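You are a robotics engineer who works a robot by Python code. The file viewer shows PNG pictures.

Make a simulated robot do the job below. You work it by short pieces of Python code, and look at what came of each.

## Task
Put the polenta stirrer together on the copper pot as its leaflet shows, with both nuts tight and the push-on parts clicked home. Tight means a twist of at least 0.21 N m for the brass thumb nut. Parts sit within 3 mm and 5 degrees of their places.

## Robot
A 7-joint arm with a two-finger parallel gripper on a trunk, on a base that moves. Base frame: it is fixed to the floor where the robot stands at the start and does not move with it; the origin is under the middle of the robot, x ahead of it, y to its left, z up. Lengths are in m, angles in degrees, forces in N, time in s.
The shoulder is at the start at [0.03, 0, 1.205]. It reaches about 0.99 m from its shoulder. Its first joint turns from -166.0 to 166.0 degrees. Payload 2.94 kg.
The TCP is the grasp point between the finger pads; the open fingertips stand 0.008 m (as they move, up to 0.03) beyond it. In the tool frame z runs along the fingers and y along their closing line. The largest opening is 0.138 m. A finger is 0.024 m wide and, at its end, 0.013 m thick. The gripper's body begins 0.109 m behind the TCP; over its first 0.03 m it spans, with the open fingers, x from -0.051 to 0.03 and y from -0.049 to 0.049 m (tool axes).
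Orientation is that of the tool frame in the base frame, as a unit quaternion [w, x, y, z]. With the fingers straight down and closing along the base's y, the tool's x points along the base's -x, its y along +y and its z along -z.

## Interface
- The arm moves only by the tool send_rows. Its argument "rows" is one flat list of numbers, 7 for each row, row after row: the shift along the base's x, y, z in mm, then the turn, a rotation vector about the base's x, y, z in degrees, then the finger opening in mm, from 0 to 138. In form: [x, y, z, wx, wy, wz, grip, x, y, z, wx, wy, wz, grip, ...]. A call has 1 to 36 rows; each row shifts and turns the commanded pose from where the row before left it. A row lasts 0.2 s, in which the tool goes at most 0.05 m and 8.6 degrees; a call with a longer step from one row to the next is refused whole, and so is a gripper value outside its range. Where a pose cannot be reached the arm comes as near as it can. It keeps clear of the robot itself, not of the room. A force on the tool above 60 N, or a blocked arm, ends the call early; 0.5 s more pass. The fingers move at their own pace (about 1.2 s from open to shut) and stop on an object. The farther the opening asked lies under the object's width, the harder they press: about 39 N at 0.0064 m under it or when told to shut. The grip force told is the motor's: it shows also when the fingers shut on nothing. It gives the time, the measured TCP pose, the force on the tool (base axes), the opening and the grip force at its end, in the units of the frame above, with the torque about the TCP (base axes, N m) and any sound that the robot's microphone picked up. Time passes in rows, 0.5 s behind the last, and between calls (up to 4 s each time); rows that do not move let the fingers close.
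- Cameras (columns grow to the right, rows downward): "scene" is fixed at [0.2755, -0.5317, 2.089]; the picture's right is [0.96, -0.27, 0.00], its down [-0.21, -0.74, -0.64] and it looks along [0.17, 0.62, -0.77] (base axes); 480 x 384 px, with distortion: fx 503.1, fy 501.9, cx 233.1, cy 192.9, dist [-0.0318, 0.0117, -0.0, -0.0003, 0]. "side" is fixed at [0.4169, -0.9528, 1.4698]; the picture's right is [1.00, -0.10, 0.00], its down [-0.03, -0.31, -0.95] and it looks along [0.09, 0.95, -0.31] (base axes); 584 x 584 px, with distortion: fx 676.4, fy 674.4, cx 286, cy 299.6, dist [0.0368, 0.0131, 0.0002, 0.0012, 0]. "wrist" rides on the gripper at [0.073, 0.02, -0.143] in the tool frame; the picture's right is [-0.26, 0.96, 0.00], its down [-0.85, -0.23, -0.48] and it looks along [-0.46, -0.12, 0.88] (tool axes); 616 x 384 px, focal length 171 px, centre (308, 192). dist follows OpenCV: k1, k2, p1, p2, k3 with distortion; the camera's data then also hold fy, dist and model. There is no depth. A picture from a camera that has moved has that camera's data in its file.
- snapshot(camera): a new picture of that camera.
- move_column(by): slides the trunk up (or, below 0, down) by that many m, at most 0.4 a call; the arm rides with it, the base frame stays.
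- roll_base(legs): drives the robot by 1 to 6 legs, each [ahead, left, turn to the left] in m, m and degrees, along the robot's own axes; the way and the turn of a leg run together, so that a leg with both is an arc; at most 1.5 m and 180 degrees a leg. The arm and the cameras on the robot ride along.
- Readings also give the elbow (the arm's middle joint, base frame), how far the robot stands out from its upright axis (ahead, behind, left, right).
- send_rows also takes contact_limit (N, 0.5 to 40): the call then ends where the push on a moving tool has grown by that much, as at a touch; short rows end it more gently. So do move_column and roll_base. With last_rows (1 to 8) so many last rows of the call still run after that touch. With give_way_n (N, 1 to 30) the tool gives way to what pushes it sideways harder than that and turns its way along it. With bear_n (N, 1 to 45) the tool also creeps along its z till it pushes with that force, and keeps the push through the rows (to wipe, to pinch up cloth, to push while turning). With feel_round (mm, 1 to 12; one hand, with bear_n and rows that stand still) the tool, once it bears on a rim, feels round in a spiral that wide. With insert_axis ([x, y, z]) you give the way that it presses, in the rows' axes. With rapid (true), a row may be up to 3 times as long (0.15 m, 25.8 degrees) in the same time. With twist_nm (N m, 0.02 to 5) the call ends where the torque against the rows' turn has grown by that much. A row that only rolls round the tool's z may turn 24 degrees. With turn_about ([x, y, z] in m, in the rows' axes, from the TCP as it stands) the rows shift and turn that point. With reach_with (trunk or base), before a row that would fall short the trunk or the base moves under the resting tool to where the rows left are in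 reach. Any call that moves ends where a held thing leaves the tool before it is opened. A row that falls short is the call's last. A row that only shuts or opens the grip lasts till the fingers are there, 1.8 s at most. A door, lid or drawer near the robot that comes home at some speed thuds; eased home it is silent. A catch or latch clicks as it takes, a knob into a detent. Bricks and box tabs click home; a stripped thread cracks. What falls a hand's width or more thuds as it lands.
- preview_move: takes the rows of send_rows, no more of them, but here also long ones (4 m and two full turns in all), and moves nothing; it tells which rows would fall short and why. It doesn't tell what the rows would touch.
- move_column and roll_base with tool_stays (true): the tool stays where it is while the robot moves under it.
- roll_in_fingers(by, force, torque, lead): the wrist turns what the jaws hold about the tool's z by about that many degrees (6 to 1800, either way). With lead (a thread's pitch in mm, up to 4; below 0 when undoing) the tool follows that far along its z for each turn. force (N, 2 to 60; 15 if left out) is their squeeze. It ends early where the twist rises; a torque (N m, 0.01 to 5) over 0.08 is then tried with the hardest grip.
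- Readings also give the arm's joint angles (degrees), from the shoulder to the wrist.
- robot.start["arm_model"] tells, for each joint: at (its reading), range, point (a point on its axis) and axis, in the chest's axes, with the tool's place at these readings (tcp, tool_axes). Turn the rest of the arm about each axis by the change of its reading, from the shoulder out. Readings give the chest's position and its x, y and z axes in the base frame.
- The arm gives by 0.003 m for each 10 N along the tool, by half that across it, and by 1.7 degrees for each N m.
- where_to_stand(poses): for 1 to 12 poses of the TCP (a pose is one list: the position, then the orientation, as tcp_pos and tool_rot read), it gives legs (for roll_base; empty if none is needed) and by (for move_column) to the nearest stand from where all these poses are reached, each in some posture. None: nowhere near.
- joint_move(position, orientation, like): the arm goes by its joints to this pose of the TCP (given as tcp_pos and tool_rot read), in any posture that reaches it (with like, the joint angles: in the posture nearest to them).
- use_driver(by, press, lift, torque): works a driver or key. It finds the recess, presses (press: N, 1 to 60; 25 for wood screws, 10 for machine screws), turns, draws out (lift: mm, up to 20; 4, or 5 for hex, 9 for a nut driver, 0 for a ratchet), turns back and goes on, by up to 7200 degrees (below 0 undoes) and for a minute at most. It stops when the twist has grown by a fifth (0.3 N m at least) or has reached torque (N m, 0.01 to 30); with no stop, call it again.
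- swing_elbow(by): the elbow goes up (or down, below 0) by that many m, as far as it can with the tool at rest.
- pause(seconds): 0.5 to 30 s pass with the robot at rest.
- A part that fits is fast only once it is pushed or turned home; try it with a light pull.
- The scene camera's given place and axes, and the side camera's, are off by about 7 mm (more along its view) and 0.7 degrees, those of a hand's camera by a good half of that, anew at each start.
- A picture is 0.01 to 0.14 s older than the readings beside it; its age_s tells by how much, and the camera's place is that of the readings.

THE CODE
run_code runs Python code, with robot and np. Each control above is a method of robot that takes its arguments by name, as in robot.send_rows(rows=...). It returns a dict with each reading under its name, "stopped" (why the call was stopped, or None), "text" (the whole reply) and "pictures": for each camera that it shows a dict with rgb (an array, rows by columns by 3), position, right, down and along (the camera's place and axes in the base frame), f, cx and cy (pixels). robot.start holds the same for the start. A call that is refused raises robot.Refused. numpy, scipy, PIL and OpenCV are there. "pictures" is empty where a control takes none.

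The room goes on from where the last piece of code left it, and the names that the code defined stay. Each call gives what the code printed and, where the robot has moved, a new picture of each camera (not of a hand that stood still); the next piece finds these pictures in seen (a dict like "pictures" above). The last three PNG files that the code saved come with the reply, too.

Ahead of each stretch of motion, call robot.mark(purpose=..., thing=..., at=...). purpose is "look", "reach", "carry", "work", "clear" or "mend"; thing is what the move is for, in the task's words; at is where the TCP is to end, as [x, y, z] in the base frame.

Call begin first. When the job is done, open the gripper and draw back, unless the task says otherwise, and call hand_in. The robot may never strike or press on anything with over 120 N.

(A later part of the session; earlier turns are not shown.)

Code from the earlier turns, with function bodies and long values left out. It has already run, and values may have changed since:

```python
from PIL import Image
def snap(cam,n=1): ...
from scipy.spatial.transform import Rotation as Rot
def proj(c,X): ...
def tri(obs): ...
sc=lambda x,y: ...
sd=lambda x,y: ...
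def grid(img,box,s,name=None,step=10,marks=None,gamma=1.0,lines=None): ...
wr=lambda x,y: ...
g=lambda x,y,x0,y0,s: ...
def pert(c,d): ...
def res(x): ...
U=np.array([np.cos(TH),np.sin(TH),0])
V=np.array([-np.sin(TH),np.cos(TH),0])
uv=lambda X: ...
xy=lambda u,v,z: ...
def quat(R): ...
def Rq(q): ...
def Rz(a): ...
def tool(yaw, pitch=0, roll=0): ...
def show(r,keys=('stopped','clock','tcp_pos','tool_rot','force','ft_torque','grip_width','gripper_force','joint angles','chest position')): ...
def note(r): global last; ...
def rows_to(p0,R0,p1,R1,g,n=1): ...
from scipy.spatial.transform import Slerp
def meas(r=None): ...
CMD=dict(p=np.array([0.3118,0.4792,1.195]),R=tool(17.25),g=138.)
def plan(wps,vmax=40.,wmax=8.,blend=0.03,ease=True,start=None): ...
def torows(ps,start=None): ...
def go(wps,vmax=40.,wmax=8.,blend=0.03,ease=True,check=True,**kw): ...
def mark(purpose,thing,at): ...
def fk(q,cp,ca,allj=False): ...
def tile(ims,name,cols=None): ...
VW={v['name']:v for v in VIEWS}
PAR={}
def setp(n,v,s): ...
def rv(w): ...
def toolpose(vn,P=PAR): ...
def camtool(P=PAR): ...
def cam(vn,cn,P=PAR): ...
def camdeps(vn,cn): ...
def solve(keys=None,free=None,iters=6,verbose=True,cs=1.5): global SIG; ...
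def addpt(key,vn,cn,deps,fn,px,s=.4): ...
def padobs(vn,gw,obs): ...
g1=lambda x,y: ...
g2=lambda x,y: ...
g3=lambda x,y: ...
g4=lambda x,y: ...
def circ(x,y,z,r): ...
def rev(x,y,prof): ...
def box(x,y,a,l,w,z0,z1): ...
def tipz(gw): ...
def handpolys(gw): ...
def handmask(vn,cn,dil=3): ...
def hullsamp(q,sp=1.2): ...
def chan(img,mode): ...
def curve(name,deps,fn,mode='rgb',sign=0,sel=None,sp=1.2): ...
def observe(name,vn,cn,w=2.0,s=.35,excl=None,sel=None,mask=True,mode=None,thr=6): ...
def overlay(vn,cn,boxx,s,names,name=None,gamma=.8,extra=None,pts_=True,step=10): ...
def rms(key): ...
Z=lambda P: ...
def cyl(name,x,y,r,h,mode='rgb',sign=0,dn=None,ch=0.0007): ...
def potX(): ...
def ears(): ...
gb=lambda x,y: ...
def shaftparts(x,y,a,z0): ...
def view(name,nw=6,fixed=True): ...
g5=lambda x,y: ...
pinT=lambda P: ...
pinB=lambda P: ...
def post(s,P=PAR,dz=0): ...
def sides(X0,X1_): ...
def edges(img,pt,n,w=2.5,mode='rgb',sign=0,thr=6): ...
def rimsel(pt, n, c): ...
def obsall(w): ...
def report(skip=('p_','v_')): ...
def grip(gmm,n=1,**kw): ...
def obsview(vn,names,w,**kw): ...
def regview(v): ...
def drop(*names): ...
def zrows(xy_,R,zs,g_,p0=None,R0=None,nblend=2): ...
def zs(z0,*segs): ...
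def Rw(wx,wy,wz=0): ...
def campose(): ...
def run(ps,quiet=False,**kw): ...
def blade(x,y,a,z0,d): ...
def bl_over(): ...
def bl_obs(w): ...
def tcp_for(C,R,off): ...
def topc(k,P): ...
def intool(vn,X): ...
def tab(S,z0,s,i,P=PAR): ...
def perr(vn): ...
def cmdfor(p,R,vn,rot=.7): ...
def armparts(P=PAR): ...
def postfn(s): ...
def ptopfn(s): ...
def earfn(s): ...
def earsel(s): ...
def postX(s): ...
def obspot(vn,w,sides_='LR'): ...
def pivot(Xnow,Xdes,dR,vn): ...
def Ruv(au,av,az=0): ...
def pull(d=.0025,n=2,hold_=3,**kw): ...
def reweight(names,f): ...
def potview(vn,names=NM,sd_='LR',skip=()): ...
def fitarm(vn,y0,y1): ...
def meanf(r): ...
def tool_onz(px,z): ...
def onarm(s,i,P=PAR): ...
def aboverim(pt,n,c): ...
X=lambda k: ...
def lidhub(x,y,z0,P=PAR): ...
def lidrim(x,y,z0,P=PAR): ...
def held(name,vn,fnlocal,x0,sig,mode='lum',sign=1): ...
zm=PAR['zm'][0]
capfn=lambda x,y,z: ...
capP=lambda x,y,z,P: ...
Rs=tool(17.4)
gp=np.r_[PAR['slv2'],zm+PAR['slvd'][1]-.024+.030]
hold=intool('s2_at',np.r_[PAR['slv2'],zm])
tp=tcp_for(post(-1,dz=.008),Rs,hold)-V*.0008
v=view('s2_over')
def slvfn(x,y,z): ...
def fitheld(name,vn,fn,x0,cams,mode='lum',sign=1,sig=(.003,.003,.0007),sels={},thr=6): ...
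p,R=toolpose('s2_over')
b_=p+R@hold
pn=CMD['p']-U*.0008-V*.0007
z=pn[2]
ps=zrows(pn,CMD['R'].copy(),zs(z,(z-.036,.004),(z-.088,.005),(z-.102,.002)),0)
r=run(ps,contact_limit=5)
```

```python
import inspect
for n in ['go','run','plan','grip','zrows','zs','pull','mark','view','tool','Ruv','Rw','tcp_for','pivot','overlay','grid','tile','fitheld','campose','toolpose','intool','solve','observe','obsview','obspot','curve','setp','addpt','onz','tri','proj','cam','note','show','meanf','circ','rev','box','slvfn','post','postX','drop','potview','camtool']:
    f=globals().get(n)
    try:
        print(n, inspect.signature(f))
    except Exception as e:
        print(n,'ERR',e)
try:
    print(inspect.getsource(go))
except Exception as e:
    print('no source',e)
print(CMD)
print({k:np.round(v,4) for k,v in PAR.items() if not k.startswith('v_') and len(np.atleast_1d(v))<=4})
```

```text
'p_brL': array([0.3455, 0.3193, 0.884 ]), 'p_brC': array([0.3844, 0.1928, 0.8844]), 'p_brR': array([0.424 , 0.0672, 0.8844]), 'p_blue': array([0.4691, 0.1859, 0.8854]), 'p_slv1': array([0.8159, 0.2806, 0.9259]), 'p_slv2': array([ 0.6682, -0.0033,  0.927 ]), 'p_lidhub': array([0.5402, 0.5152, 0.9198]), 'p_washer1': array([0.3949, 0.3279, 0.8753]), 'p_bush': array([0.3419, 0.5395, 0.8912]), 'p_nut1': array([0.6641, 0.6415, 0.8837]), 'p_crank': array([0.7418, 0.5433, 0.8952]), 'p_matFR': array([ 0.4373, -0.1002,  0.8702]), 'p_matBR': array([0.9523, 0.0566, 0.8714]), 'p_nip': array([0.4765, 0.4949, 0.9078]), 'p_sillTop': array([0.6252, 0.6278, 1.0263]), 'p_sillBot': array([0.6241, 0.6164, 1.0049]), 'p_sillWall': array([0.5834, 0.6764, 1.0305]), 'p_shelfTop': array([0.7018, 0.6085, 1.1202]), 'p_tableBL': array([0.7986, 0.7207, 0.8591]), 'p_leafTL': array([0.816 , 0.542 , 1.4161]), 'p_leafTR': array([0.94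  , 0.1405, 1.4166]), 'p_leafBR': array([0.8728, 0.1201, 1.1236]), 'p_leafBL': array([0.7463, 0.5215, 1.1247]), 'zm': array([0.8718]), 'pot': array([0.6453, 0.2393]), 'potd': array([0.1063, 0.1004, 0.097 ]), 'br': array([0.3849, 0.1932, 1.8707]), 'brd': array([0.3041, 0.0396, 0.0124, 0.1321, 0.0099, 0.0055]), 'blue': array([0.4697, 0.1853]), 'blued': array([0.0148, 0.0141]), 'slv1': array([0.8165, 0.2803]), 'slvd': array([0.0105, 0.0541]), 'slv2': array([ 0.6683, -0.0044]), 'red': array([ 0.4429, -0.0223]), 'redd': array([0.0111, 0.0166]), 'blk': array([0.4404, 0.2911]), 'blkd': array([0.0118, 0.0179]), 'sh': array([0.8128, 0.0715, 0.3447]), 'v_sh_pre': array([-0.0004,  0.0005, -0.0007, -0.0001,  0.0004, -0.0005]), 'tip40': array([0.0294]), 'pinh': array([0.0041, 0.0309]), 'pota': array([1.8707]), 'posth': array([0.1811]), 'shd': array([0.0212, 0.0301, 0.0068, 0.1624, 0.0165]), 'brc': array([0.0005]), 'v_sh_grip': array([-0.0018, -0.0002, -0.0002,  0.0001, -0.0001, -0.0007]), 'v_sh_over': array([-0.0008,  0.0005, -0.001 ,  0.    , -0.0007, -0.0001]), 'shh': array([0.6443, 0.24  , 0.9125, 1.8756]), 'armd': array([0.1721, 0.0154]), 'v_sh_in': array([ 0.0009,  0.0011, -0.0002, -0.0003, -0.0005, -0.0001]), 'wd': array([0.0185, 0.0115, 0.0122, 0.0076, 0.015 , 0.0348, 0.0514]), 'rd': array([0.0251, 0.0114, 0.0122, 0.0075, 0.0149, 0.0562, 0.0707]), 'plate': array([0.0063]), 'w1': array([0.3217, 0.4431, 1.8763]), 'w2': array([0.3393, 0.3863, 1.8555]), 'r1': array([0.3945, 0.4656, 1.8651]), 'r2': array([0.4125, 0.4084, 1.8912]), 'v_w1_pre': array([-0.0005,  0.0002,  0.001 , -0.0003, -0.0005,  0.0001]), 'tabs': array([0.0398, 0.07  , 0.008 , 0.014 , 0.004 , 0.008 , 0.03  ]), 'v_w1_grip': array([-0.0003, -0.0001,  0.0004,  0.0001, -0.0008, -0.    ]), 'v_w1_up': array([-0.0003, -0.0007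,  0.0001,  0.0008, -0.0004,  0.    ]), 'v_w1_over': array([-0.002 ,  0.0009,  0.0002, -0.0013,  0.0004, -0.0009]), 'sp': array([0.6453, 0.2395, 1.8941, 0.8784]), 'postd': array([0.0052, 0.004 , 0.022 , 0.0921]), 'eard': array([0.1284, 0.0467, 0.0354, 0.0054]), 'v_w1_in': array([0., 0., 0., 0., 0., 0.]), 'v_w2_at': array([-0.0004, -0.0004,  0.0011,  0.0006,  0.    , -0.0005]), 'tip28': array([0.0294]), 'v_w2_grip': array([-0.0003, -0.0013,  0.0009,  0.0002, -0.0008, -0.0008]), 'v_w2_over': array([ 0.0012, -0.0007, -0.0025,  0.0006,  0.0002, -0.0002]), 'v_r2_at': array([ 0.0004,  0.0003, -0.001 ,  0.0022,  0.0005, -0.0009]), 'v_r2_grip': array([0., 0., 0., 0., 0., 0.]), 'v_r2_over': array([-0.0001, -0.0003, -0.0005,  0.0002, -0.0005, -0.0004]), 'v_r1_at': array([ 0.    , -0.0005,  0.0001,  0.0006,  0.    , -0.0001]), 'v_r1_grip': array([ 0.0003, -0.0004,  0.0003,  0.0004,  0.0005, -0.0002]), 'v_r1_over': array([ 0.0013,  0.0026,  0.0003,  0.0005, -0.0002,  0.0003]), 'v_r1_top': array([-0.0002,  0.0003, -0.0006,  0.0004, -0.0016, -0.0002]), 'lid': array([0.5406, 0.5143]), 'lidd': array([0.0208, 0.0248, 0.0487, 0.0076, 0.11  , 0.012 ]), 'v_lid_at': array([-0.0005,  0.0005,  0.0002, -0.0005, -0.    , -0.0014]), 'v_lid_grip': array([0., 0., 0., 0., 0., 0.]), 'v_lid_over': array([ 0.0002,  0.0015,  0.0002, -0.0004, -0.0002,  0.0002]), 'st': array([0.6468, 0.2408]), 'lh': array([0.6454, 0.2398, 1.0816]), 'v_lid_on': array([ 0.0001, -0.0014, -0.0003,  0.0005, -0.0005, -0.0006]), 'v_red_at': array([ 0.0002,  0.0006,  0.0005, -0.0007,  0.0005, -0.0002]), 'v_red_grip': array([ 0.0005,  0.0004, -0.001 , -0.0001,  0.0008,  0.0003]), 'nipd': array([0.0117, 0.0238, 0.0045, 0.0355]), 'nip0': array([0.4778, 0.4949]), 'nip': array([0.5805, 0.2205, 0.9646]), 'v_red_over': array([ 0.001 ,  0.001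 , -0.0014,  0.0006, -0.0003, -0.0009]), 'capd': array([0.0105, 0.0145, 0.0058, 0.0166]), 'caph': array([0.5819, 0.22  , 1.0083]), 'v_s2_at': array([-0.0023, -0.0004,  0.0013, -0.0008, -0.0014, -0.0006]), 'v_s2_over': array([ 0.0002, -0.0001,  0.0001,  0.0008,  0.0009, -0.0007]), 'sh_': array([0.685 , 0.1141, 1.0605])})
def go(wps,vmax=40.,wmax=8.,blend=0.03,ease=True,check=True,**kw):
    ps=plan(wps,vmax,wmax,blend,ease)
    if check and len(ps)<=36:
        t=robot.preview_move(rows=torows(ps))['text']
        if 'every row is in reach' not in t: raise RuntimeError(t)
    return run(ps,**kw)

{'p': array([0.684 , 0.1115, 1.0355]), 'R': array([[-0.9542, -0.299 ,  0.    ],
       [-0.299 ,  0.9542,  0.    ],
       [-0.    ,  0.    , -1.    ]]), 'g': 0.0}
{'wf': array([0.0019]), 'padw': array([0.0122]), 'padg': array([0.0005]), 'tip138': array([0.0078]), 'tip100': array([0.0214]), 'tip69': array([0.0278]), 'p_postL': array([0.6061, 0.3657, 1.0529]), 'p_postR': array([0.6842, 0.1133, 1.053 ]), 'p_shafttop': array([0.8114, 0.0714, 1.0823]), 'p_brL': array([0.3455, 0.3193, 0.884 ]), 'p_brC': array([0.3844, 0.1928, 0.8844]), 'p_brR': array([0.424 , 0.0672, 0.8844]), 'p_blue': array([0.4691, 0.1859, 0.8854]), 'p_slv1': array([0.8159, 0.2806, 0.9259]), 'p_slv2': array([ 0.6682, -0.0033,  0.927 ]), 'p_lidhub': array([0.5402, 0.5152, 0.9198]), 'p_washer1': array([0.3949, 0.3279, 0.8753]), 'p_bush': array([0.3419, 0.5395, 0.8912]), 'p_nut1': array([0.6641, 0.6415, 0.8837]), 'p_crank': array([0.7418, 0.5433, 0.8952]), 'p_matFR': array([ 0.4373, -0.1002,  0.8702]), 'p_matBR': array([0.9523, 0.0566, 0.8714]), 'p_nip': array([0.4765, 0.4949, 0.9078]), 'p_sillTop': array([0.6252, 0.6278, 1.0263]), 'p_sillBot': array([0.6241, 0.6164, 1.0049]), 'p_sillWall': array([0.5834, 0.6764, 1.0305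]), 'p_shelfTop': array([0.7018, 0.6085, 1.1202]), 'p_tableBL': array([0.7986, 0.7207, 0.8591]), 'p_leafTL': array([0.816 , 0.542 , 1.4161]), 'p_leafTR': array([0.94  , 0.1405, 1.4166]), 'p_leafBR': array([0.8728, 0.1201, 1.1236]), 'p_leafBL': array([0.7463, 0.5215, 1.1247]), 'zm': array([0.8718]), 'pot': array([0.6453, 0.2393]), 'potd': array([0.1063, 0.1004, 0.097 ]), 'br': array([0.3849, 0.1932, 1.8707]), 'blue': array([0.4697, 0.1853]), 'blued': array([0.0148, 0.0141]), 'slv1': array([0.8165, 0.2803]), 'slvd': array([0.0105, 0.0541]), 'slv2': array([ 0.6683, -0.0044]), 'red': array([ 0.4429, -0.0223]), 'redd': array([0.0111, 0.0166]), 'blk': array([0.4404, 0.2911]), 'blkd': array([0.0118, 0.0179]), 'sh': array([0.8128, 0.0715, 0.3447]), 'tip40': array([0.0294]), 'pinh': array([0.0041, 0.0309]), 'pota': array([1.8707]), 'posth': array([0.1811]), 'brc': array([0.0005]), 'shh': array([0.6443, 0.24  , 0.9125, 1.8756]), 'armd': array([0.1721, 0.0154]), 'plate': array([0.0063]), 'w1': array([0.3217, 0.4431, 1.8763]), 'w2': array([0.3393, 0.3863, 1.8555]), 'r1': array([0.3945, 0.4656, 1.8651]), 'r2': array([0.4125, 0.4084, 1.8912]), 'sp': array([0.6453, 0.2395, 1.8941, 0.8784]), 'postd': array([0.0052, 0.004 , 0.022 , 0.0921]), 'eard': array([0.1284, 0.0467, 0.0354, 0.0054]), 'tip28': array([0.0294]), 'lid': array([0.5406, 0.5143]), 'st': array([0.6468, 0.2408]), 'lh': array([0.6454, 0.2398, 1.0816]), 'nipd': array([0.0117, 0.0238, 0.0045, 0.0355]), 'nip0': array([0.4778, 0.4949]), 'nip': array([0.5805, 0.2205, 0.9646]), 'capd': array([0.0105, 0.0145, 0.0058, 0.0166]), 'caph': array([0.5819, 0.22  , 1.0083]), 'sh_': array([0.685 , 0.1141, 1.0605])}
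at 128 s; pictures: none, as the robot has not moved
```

```python
v=view('s2_bind',6)
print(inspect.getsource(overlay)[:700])
a=grid(v['wrist']['mean'],(0,0,616,384),2,None,50,gamma=.8)
Image.fromarray(a).save('a.png')
c=cam('s2_bind','side'); q=proj(c,post(-1))[0]; print(q)
b=grid(v['side']['mean'],(int(q[0])-60,int(q[1])-50,int(q[0])+60,int(q[1])+90),7,None,10,gamma=.8)
Image.fromarray(b).save('b.png')
Image.fromarray(v['scene']['mean'].astype(np.uint8)).resize((960,768),Image.BICUBIC).save('c.png')
r=note(robot.pause(seconds=.5)); show(r); print(r['text'])
```

```text
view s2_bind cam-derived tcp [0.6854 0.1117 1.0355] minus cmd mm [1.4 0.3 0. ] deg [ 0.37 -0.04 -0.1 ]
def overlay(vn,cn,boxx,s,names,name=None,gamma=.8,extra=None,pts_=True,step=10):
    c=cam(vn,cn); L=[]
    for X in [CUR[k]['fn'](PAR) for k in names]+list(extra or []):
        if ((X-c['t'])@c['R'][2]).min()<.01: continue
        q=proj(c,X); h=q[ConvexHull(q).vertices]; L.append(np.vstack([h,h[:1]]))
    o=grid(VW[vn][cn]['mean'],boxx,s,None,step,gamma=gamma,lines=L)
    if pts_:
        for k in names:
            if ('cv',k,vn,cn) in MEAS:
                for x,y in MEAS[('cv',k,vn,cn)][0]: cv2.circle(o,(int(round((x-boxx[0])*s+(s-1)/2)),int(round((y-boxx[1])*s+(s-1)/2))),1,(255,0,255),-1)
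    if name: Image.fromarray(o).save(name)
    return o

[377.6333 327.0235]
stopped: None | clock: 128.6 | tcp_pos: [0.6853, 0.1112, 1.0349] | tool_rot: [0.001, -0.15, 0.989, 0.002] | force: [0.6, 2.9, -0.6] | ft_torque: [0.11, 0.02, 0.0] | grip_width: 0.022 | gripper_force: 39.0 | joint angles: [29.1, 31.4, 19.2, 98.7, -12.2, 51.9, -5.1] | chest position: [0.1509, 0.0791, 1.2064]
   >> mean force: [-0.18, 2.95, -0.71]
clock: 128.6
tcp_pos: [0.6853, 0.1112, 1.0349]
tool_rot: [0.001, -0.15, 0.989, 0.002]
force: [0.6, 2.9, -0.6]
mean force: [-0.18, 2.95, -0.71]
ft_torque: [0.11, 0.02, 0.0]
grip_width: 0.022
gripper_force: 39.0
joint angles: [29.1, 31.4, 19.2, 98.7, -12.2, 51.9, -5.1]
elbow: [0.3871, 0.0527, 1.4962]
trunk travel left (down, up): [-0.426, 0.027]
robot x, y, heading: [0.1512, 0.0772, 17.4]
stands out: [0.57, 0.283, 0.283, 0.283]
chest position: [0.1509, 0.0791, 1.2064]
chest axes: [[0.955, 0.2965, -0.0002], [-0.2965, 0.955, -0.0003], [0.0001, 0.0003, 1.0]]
at 129 s; pictures: scene, wrist, side, a.png, b.png, c.png
```

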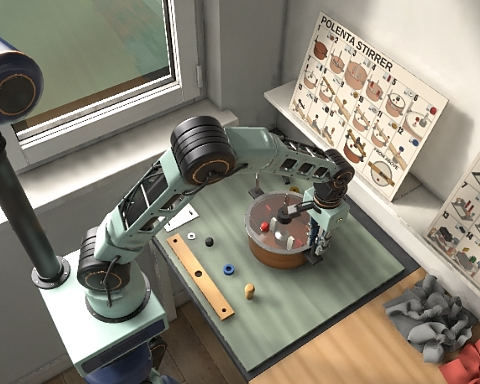

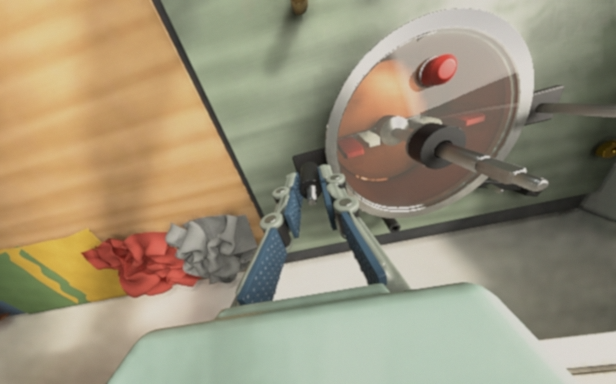

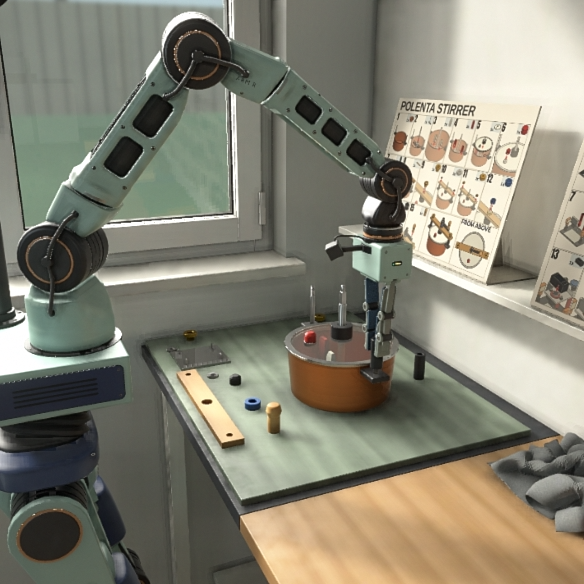

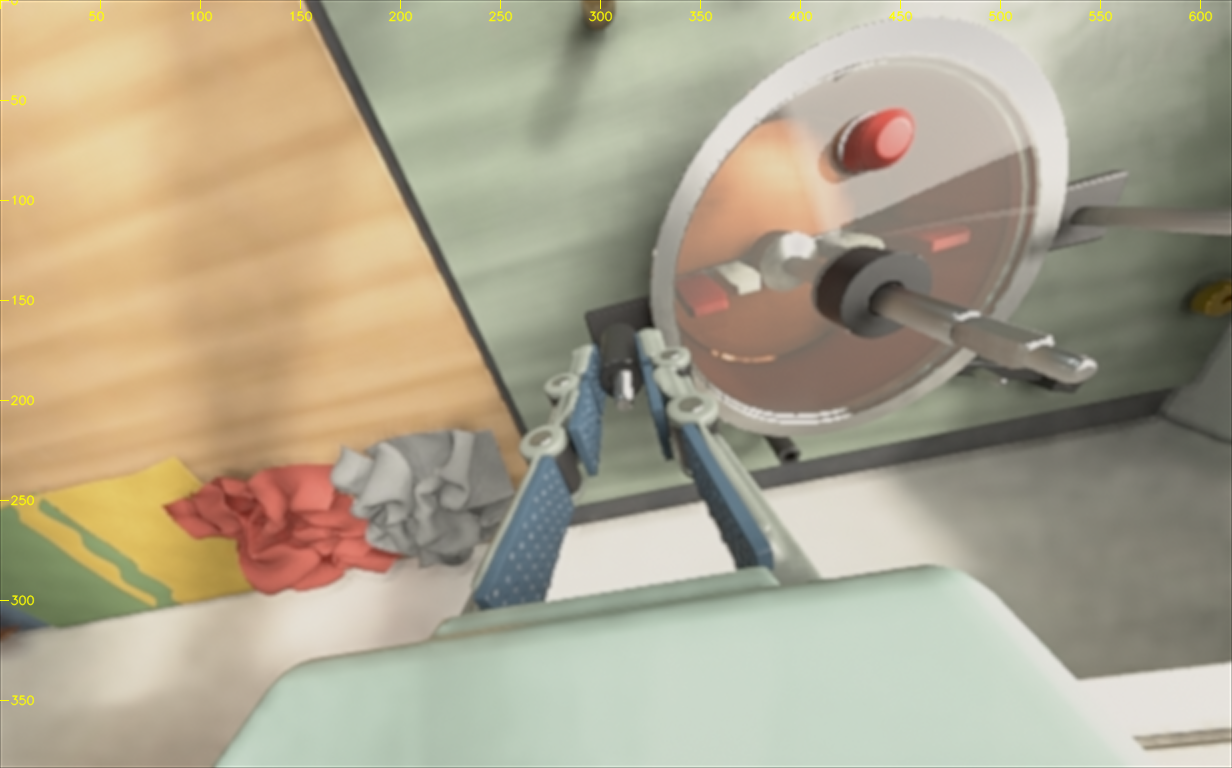

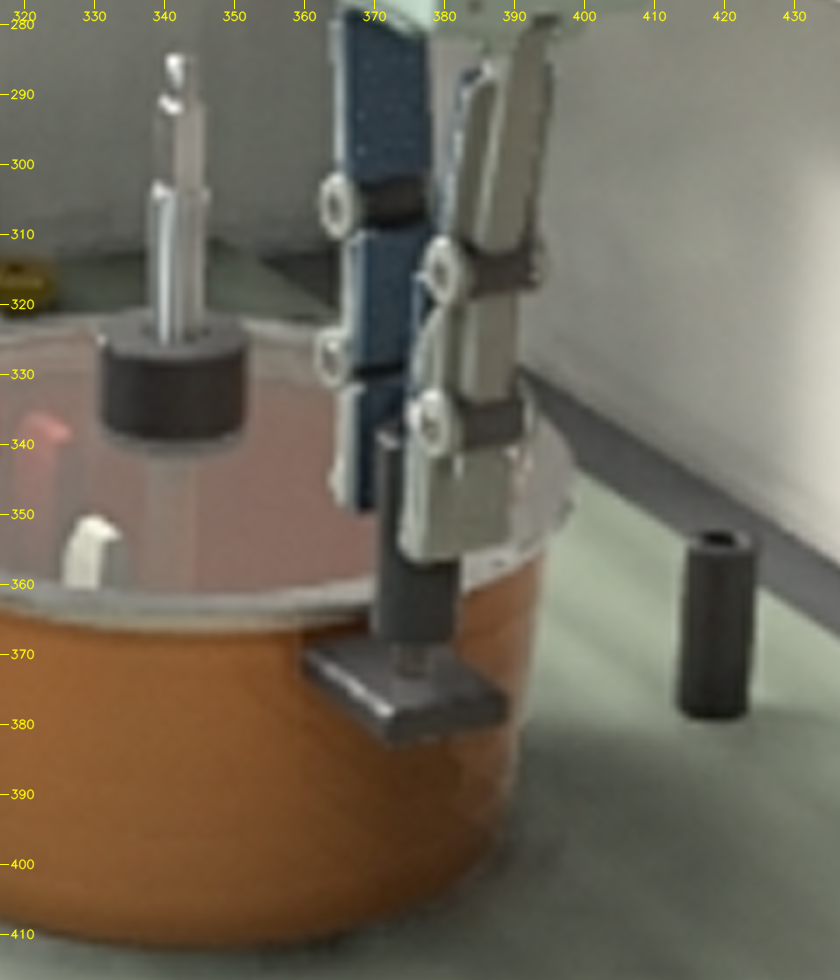

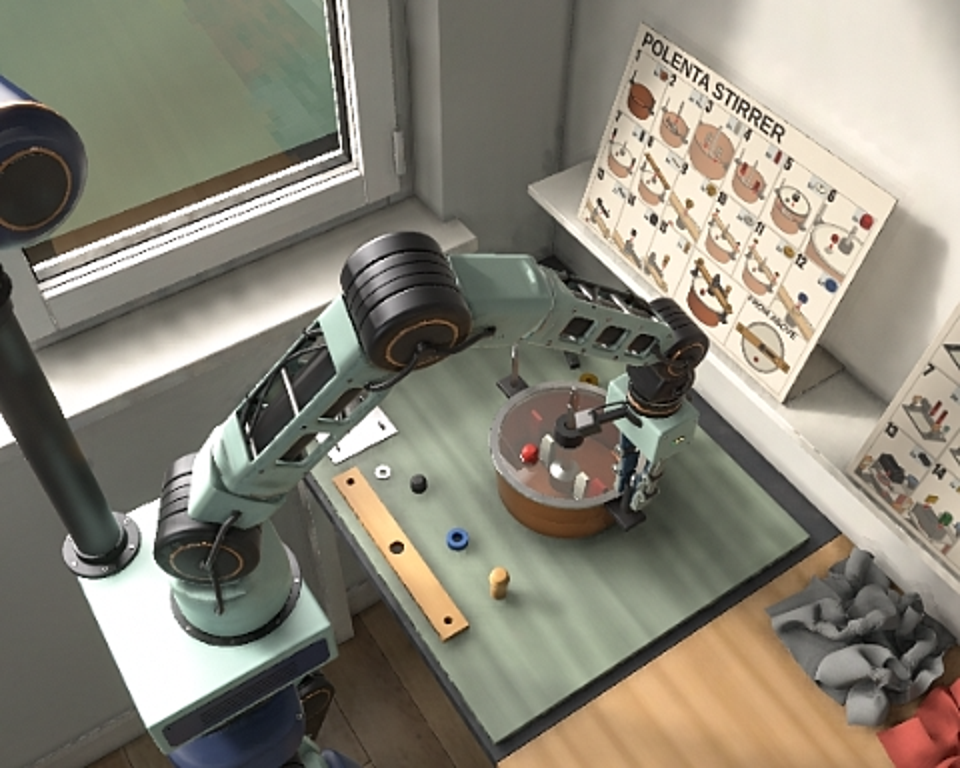

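```python
tg=CMD['p']+np.array([-.0001,.001,0])
mark('carry','first sleeve',[tg[0],tg[1],1.021])
r=run(zrows(tg,Rs,zs(CMD['p'][2],(1.026,.004),(1.019,.0015)),0),contact_limit=6)
print(r['text'])
```

```text
stopped: stopped in row 8: the force on the tool changed by as much as was asked; the commanded pose now lies on the row's line, as far along as the tool got | clock: 130.9 | force: [-0.2, 1.0, 0.7] | ft_torque: [0.02, 0.0, -0.02] | grip_width: 0.022 | gripper_force: 39.4 | joint angles: [28.6, 32.5, 18.6, 99.1, -12.7, 50.4, -4.6]
   >> joints allow a turn about the tool's z of: [230.0, -200.0] / stopped in row 8: the force on the tool changed by as much as was asked; the commanded pose now lies on the row's line, as far along as the tool got
   tcp [0.6844 0.1125 1.024 ] uvz [ 0.6867 -0.0973  1.024 ] meas-cmd mm [0.5 0.1 0. ] deg [ 0.08  0.01 -0.07]
clock: 130.9
tcp_pos: [0.6829, 0.1119, 1.0235]
tool_rot: [0.001, -0.15, 0.989, 0.001]
force: [-0.2, 1.0, 0.7]
ft_torque: [0.02, 0.0, -0.02]
grip_width: 0.022
gripper_force: 39.4
joint angles: [28.6, 32.5, 18.6, 99.1, -12.7, 50.4, -4.6]
elbow: [0.4005, 0.0523, 1.4914]
joints allow a turn about the tool's z of: [230.0, -200.0]
trunk travel left (down, up): [-0.426, 0.027]
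robot x, y, heading: [0.1512, 0.0772, 17.4]
stands out: [0.57, 0.283, 0.283, 0.283]
chest position: [0.1508, 0.0789, 1.2063]
chest axes: [[0.955, 0.2965, 0.0], [-0.2965, 0.955, 0.0], [0.0, 0.0, 1.0]]
stopped in row 8: the force on the tool changed by as much as was asked; the commanded pose now lies on the row's line, as far along as the tool got
at 131 s; pictures: scene, wrist, side
```

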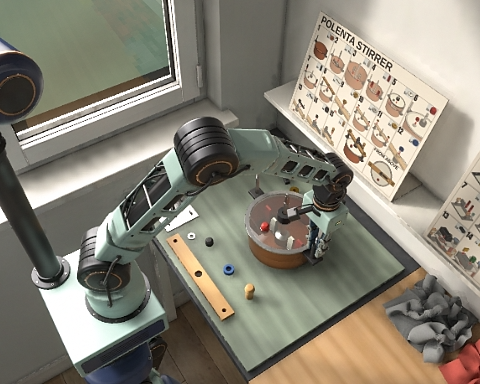

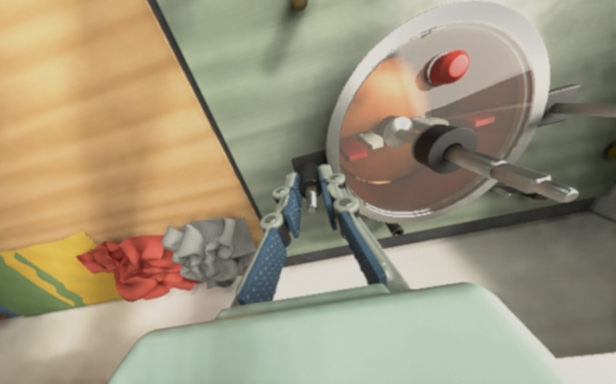

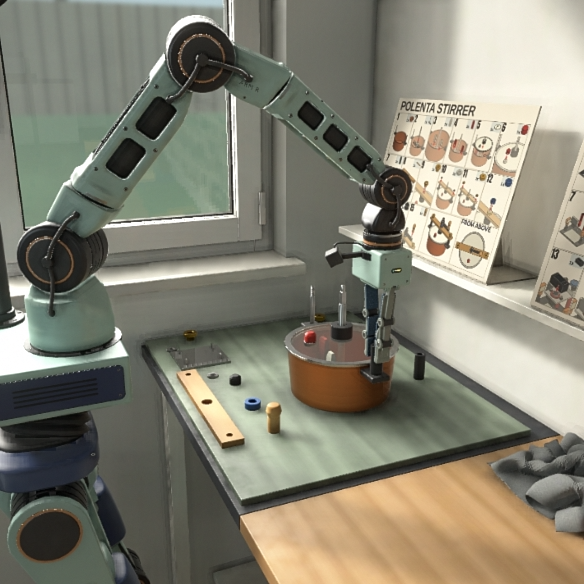

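```python
v=view('s2_on',6)
c=cam('s2_on','side'); q=proj(c,post(-1))[0]
S=snap('side',6)['mean']
b=grid(S,(350,335,400,390),14,None,10,gamma=.7)
b0=grid(VW['s2_bind']['side']['mean'],(350,335,400,390),14,None,10,gamma=.7)
tile([b0,b],'b.png')
print(proj(c,[np.r_[post(-1)[:2],z] for z in (.964,.966,.978)]))
```

```text
view s2_on cam-derived tcp [0.6844 0.1125 1.024 ] minus cmd mm [0.5 0.1 0. ] deg [ 0.08  0.01 -0.07]
[[375.3992 373.9646]
 [375.4479 372.9324]
 [375.7415 366.7164]]
at 131 s; pictures: b.png
```

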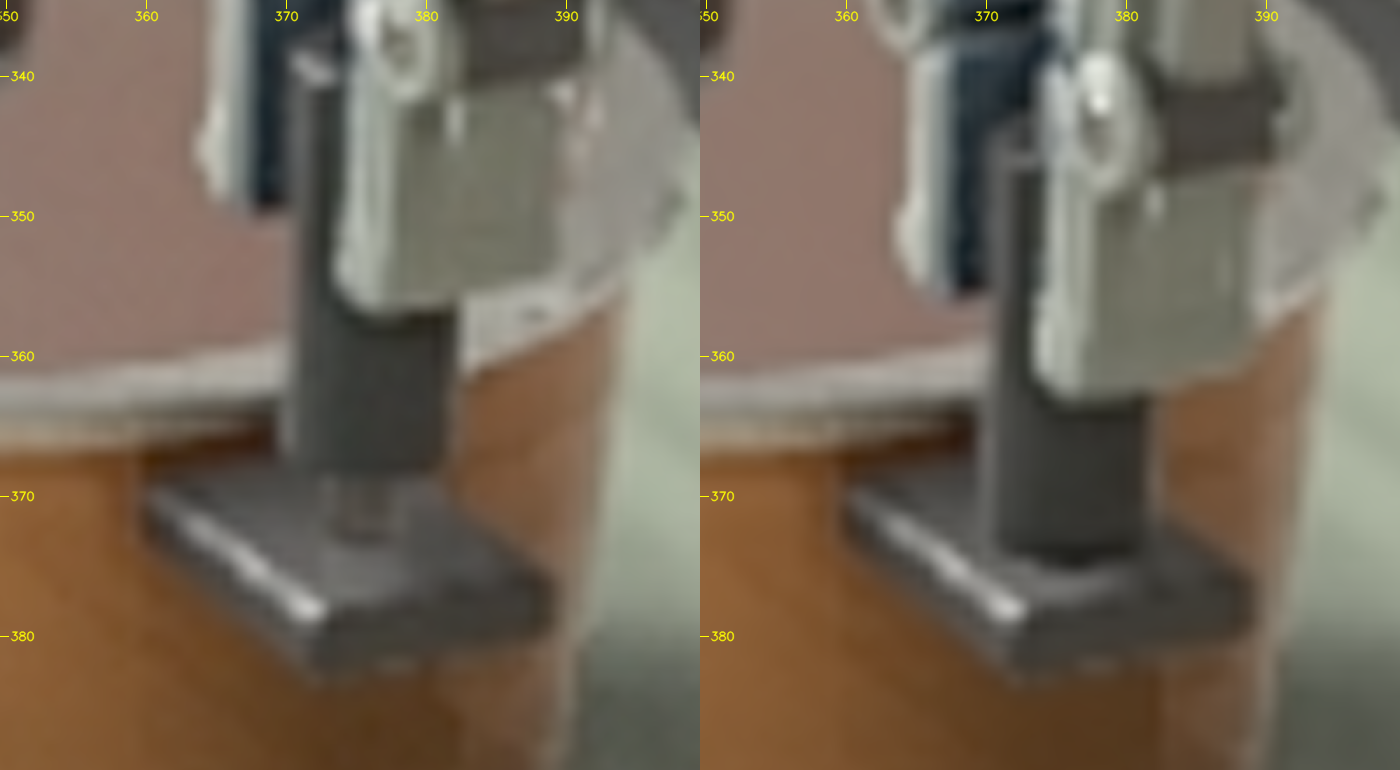

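```python
def bx(x0,x1,y0,y1,z0,z1): return np.array([[x,y,z] for x in(x0,x1) for y in(y0,y1) for z in(z0,z1)],float)
def cylz(r,z0,z1,x=0,y=0): return np.vstack([circ(x,y,z0,r),circ(x,y,z1,r)])
HB=dict(body=bx(-.03,.03,-.049,.049,-.185,-.109),black=bx(-.051,-.03,-.03,.03,-.163,-.123),flange=cylz(.04,-.25,-.185))
ct=camtool(); 
def cambox(a=.018,b=.018,d0=-.03,d1=.002):
    return np.array([ct['t']+ct['R'][0]*i*a+ct['R'][1]*j*b+ct['R'][2]*d for i in(-1,1) for j in(-1,1) for d in(d0,d1)])
HB['cam']=cambox()
ims=[]
for vn in ('s2_on','lid_at','sh_grip'):
    p,R=toolpose(vn)
    for cn in ('side','scene'):
        if cn not in VW[vn]: continue
        c=cam(vn,cn); q=proj(c,p+R@np.array([0,0,-.16]))[0].astype(int); h=75 if cn=='side' else 70
        ims.append(overlay(vn,cn,(q[0]-h,q[1]-h,q[0]+h,q[1]+h),4,[],extra=[p+X@R.T for X in HB.values()],step=0,gamma=.7))
tile(ims,'a.png',2)
print(robot.start['arm_model'])
```

```text
{'at': [-41.06, 6.66, 14.23, 104.2, -1.75, 69.36, 55.82], 'range': [[-164.0, 164.0], [-84.0, 118.0], [-147.0, 147.0], [2.0, 147.0], [-164.0, 164.0], [-115.0, 115.0], [-172.0, 172.0]], 'point': [[0.03, 0.0, -0.14], [0.03, 0.0, 0.0], [0.0394, 0.0082, 0.1073], [0.0808, 0.0554, 0.3537], [0.1473, 0.1515, 0.3462], [0.2725, 0.3357, 0.2623], [0.2725, 0.3357, 0.1923]], 'axis': [[0.0, 0.0, -1.0], [-0.6568, 0.754, 0.0], [0.0874, 0.0762, 0.9933], [-0.8208, 0.5706, 0.0285], [0.5258, 0.7741, -0.3526], [-0.8272, 0.5619, -0.0001], [0.0001, -0.0001, -1.0]], 'slides': [False, False, False, False, False, False, False], 'tcp': [0.2725, 0.3357, -0.0097], 'tool_axes': [[-1.0, 0.0001, -0.0001], [0.0001, 1.0, -0.0001], [0.0001, -0.0001, -1.0]]}
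at 131 s; pictures: a.png
```

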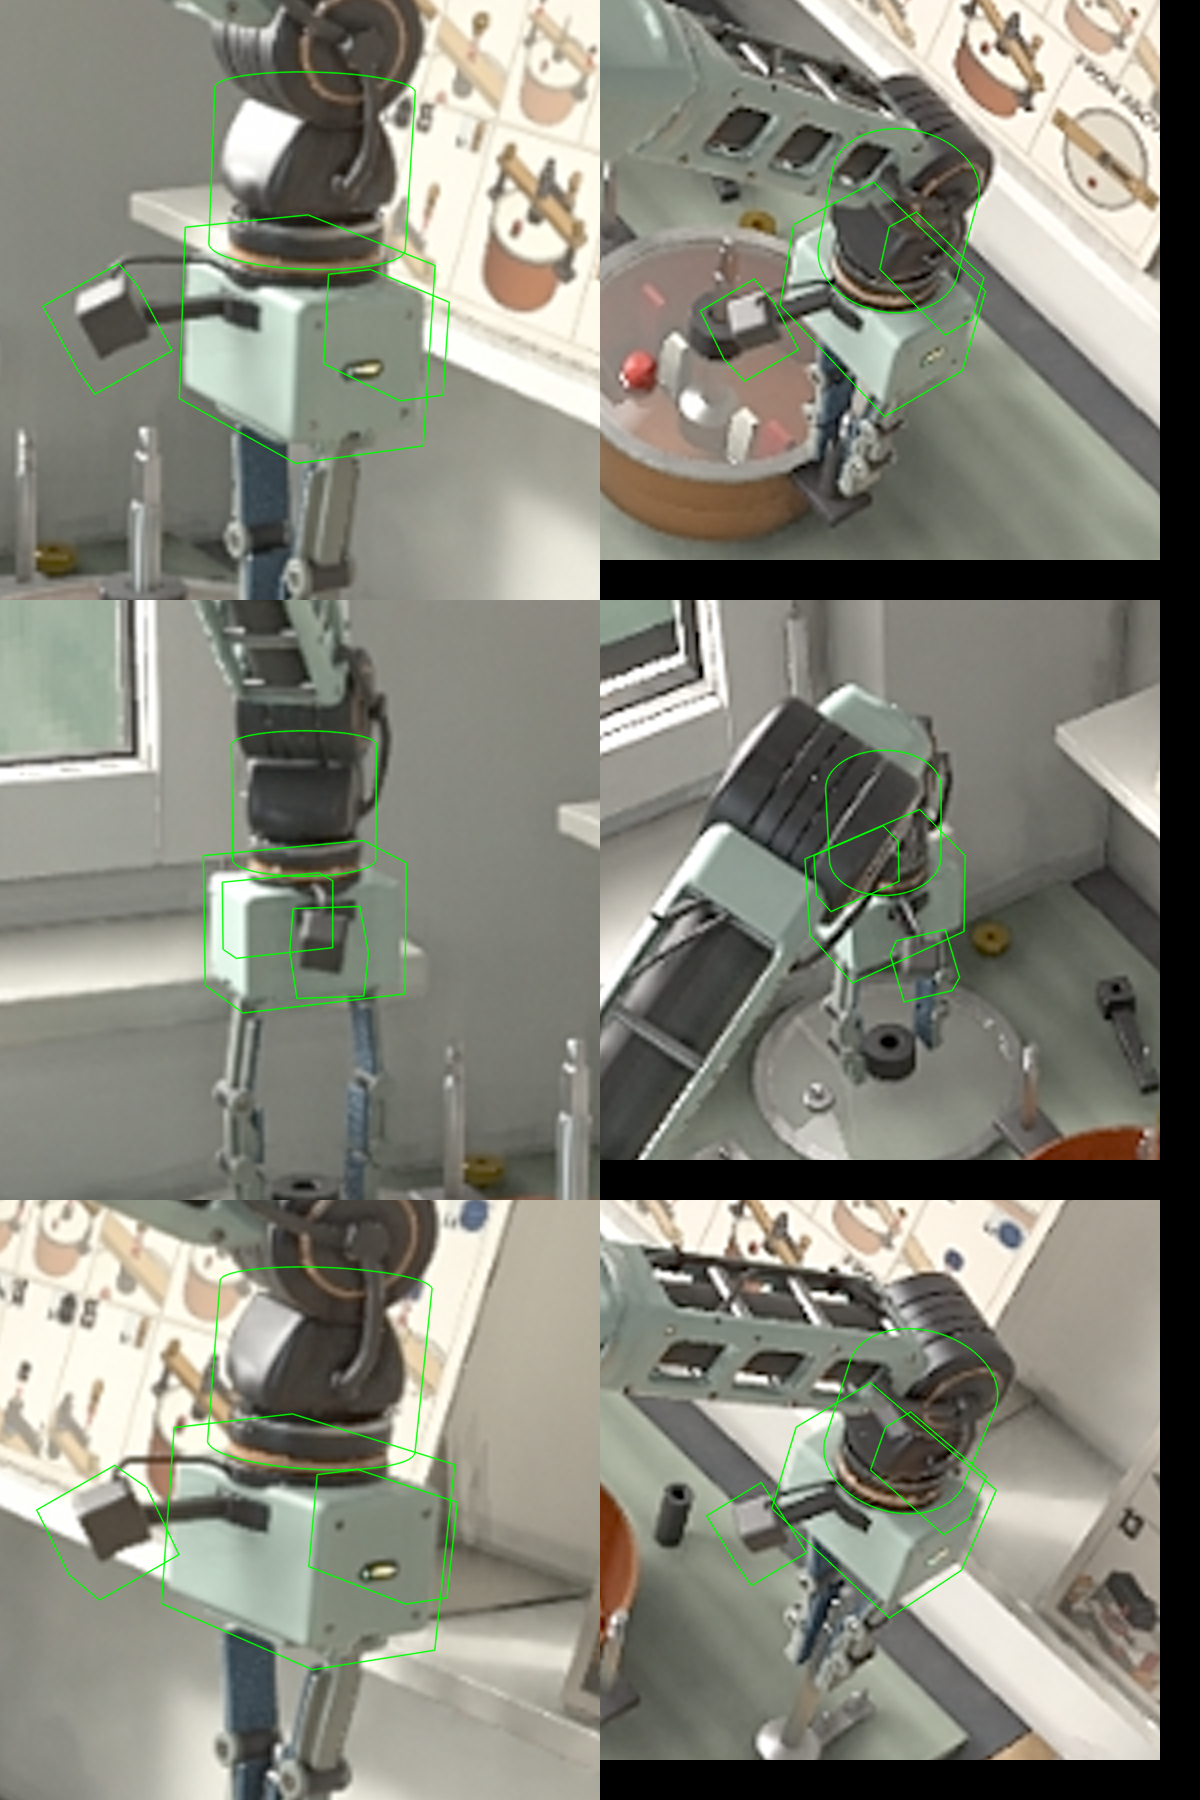

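```python
def surf(x0,x1,y0,y1,z0,z1,st=.006):
    g_=[np.linspace(a,b,max(2,int(np.ceil((b-a)/st))+1)) for a,b in((x0,x1),(y0,y1),(z0,z1))]
    G=np.stack(np.meshgrid(*g_,indexing='ij'),-1); m=np.zeros(G.shape[:3],bool); m[[0,-1]]=1; m[:,[0,-1]]=1; m[:,:,[0,-1]]=1
    return G[m]
def tipz(g_): return np.interp(g_,[0,45,70,100,138],[.030,.030,.028,.022,.008])
cb=surf(-.013,.013,-.013,.013,-.024,.002); camp_=ct['t']+cb@ct['R']
HP0=dict(body=surf(-.03,.03,-.049,.049,-.172,-.109),black=surf(-.051,-.03,-.03,.03,-.165,-.121),cam=np.vstack([camp_,surf(.03,.065,.003,.025,-.175,-.148)]),
   flange=np.vstack([circ(0,0,z,.037 if z>-.2 else .042)[::2] for z in np.arange(-.245,-.17,.007)]),
   wrist=np.array([[.058*np.cos(a)*np.cos(b),.058*np.cos(a)*np.sin(b),-.272+.058*np.sin(a)] for a in np.linspace(-1.4,1.4,13) for b in np.arange(0,6.28,.2)]))
def handpts(g_):
    h=g_/2000; t=tipz(g_); F=[];K=[]
    for s in(1,-1):
        a=surf(-.012,.012,h,h+.013,t-.030,t,.003); a[:,1]*=s; F.append(a)
        a=surf(-.014,.014,h,h+.024,t-.075,t-.022,.005); a[:,1]*=s; K.append(a)
        for z in np.arange(t-.075,-.11,-.006):
            f=(t-.075-z)/(t-.075+.11); a=surf(-.014,.014,h*(1-f)+.02*f,(h+.026)*(1-f)+.045*f,z,z+.001,.006); a[:,1]*=s; K.append(a)
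    return dict(HP0,tips=np.vstack(F),knuck=np.vstack(K))
def sdbox(P,lo,hi):
    d=np.maximum(np.array(lo)-P,P-np.array(hi)); return np.linalg.norm(np.maximum(d,0),axis=1)+np.minimum(d.max(1),0)
def sdcyl(P,u,v,r,z0,z1):
    d=np.stack([np.hypot(P[:,0]-u,P[:,1]-v)-r,np.maximum(z0-P[:,2],P[:,2]-z1)],1); return np.linalg.norm(np.maximum(d,0),axis=1)+np.minimum(d.max(1),0)
def sdleaf(P):
    a=np.array([.868,1.125]);b=np.array([.94,1.417]); e=(b-a)/np.linalg.norm(b-a); q=P[:,[0,2]]-a
    Q=np.stack([q@e,q@np.array([e[1],-e[0]]),P[:,1]],1); return sdbox(Q,[0,-.002,-.146],[.301,.05,.274])
PU,PV=.6873,.0354
ENV=dict(shelf=lambda P:sdbox(P,[.851,-1,1.099],[1,.371,1.123]),leaf=sdleaf,back=lambda P:.975-P[:,0],lwall=lambda P:.468-P[:,1],
  sill=lambda P:sdbox(P,[-1,.402,1.003],[.786,.6,1.031]),mat=lambda P:P[:,2]-zm,
  pot=lambda P:sdcyl(P,PU,PV,.111,.87,.977),lid=lambda P:np.minimum(sdcyl(P,PU,PV,.08,.9,.987),sdcyl(P,PU,PV,.022,.9,1.014)),shaft=lambda P:sdcyl(P,PU,PV,.008,.9,1.091),
  redcap=lambda P:sdcyl(P,.620,.035,.012,.9,1.008),
  postL=lambda P:np.minimum(sdcyl(P,.6878,.1675,.0055,.96,1.054),sdbox(P,[.669,.13,.958],[.706,.188,.967])),
  postR=lambda P:np.minimum(np.minimum(sdcyl(P,.6868,-.0967,.0055,.96,1.054),sdcyl(P,.6868,-.0967,.011,.96,1.021)),sdbox(P,[.669,-.117,.958],[.706,-.06,.967])))
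UVM=np.array([U,V,[0,0,1.]])
def clear(p,R,g_,skip=(),held=None,n=3):
    H=handpts(g_)
    if held is not None: H=dict(H,held=held)
    o=[]
    for hn,X in H.items():
        P=(p+X@R.T)@UVM.T
        for en,f in ENV.items():
            if en in skip or (hn,en) in skip: continue
            o.append((round(float(f(P).min())*1e3,1),hn,en))
    return sorted(o)[:n]
def pathclear(ps,skip=(),held=None,n=5,sub=3,start=None):
    st=start or CMD; pl=[(st['p'],st['R'],st['g'])]+list(ps); best={}
    for i,(a,b) in enumerate(zip(pl[:-1],pl[1:])):
        sl=Slerp([0,1],Rot.from_matrix(np.array([a[1],b[1]])))
        for t in np.arange(1,sub+1)/sub:
            for d,hn,en in clear(a[0]+(b[0]-a[0])*t,sl(t).as_matrix(),max(a[2]+(b[2]-a[2])*t,HW[0]),skip,held,8):
                if (hn,en) not in best or d<best[(hn,en)][0]: best[(hn,en)]=(d,i)
    return sorted([(v[0],v[1],*k) for k,v in best.items()])[:n]
HW=[0]
print(uv(xy(.5,.1,.9)),UVM@xy(.5,.1,.9))
S1=np.r_[PAR['slv1'],.912]; print(uv(S1))
for yaw in (17.4,5,-5,-15,30,45):
    for pit in (20,25,30):
        R=tool(yaw,pit); p=tcp_for(S1,R,[0,0,.017]); print(yaw,pit,clear(p,R,38),clear(p+[0,0,.0],R,38,n=0))
```

```text
[0.5 0.1 0.9] [0.5 0.1 0.9]
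[0.8629 0.0233 0.912 ]
17.4 20 [(2.4, 'black', 'shelf'), (14.2, 'cam', 'shaft'), (19.0, 'flange', 'shelf')] []
17.4 25 [(3.6, 'cam', 'shaft'), (3.7, 'cam', 'lid'), (17.3, 'black', 'shelf')] []
17.4 30 [(-7.8, 'cam', 'lid'), (-5.5, 'cam', 'shaft'), (9.9, 'knuck', 'pot')] []
5 20 [(-1.5, 'black', 'shelf'), (12.1, 'body', 'shelf'), (17.4, 'flange', 'shelf')] []
5 25 [(10.8, 'black', 'shelf'), (15.8, 'knuck', 'pot'), (19.2, 'cam', 'lid')] []
5 30 [(8.4, 'knuck', 'pot'), (11.0, 'cam', 'lid'), (17.7, 'flange', 'shaft')] []
-5 20 [(-1.5, 'black', 'shelf'), (3.1, 'body', 'shelf'), (13.7, 'flange', 'shelf')] []
-5 25 [(5.0, 'black', 'shelf'), (10.0, 'knuck', 'pot'), (17.9, 'body', 'shelf')] []
-5 30 [(2.5, 'knuck', 'pot'), (11.0, 'cam', 'lid'), (19.1, 'body', 'lid')] []
-15 20 [(-1.5, 'black', 'shelf'), (-0.9, 'body', 'shelf'), (8.2, 'flange', 'shelf')] []
-15 25 [(0.5, 'black', 'shelf'), (4.4, 'knuck', 'pot'), (7.0, 'body', 'shelf')] []
-15 30 [(-1.2, 'knuck', 'pot'), (12.2, 'black', 'shelf'), (16.2, 'cam', 'lid')] []
30 20 [(-1.5, 'black', 'shelf'), (11.9, 'body', 'shelf'), (17.3, 'flange', 'shelf')] []
30 25 [(8.5, 'cam', 'lid'), (9.6, 'cam', 'shaft'), (10.7, 'black', 'shelf')] []
30 30 [(-3.9, 'cam', 'lid'), (3.6, 'knuck', 'pot'), (6.0, 'cam', 'shaft')] []
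45 20 [(-1.5, 'black', 'shelf'), (-0.9, 'body', 'shelf'), (9.6, 'knuck', 'pot')] []
45 25 [(1.4, 'black', 'shelf'), (3.2, 'knuck', 'pot'), (12.4, 'body', 'shelf')] []
45 30 [(-2.3, 'knuck', 'pot'), (11.6, 'cam', 'lid'), (15.8, 'black', 'shelf')] []
at 131 s; pictures: none, as the robot has not moved
```

```python
ims=[]
for vn in VW:
    p,R=toolpose(vn); print(vn,np.round(uv(p),3),round(np.degrees(np.arctan2(-R[1,0],-R[0,0]))),end=' | ')
for vn,cn in (('start','side'),('start','scene'),('w1_over','side'),('w1_over','scene'),('r2_over','side'),('r1_over','side')):
    if vn not in VW or cn not in VW[vn]: continue
    p,R=toolpose(vn)
    c=cam(vn,cn); q=proj(c,p+R@np.array([0,0,-.15]))[0].astype(int); h=50
    ims.append(overlay(vn,cn,(q[0]-h,q[1]-h,q[0]+h,q[1]+h),6,[],extra=[p+HB['black']@R.T],step=0,gamma=.7))
tile(ims,'a.png',2)
```

```text
start [0.36  0.24  1.196] 0 | stand [0.441 0.365 1.196] 17 | way1 [0.52  0.247 1.085] 17 | way2 [0.667 0.03  1.107] 18 | sh_pre [ 0.796 -0.176  1.129] 19 | sh_grip [ 0.797 -0.176  1.029] 19 | sh_over [0.687 0.035 1.071] 107 | sh_in [0.687 0.035 1.035] 107 | w1_pre [0.439 0.323 0.969] 107 | w1_grip [0.442 0.323 0.935] 107 | w1_up [0.44  0.323 0.972] 107 | w1_over [ 0.687 -0.007  0.97 ] 107 | w1_in [ 0.687 -0.006  0.944] 108 | w2_at [0.438 0.272 0.934] -73 | w2_grip [0.439 0.272 0.933] -73 | w2_over [0.686 0.08  0.967] -73 | r2_at [0.517 0.268 0.953] -73 | r2_grip [0.514 0.268 0.953] -73 | r2_over [0.686 0.108 0.987] -73 | r1_at [0.513 0.325 0.953] 107 | r1_grip [0.516 0.326 0.954] 107 | r1_over [ 0.689 -0.034  0.989] 108 | r1_top [ 0.689 -0.035  0.984] 108 | lid_at [0.67 0.33 0.93] 107 | lid_grip [0.67  0.329 0.93 ] 107 | lid_over [0.688 0.037 1.141] 107 | lid_on [0.687 0.036 1.024] 107 | red_at [ 0.417 -0.152  0.903] 40 | red_grip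 [ 0.416 -0.153  0.904] 40 | red_over [0.621 0.036 1.041] 30 | s2_at [ 0.637 -0.203  0.929] 17 | s2_over [ 0.688 -0.096  1.118] 17 | s2_bind [ 0.687 -0.098  1.035] 17 | s2_on [ 0.687 -0.097  1.024] 17 |
at 131 s; pictures: a.png
```

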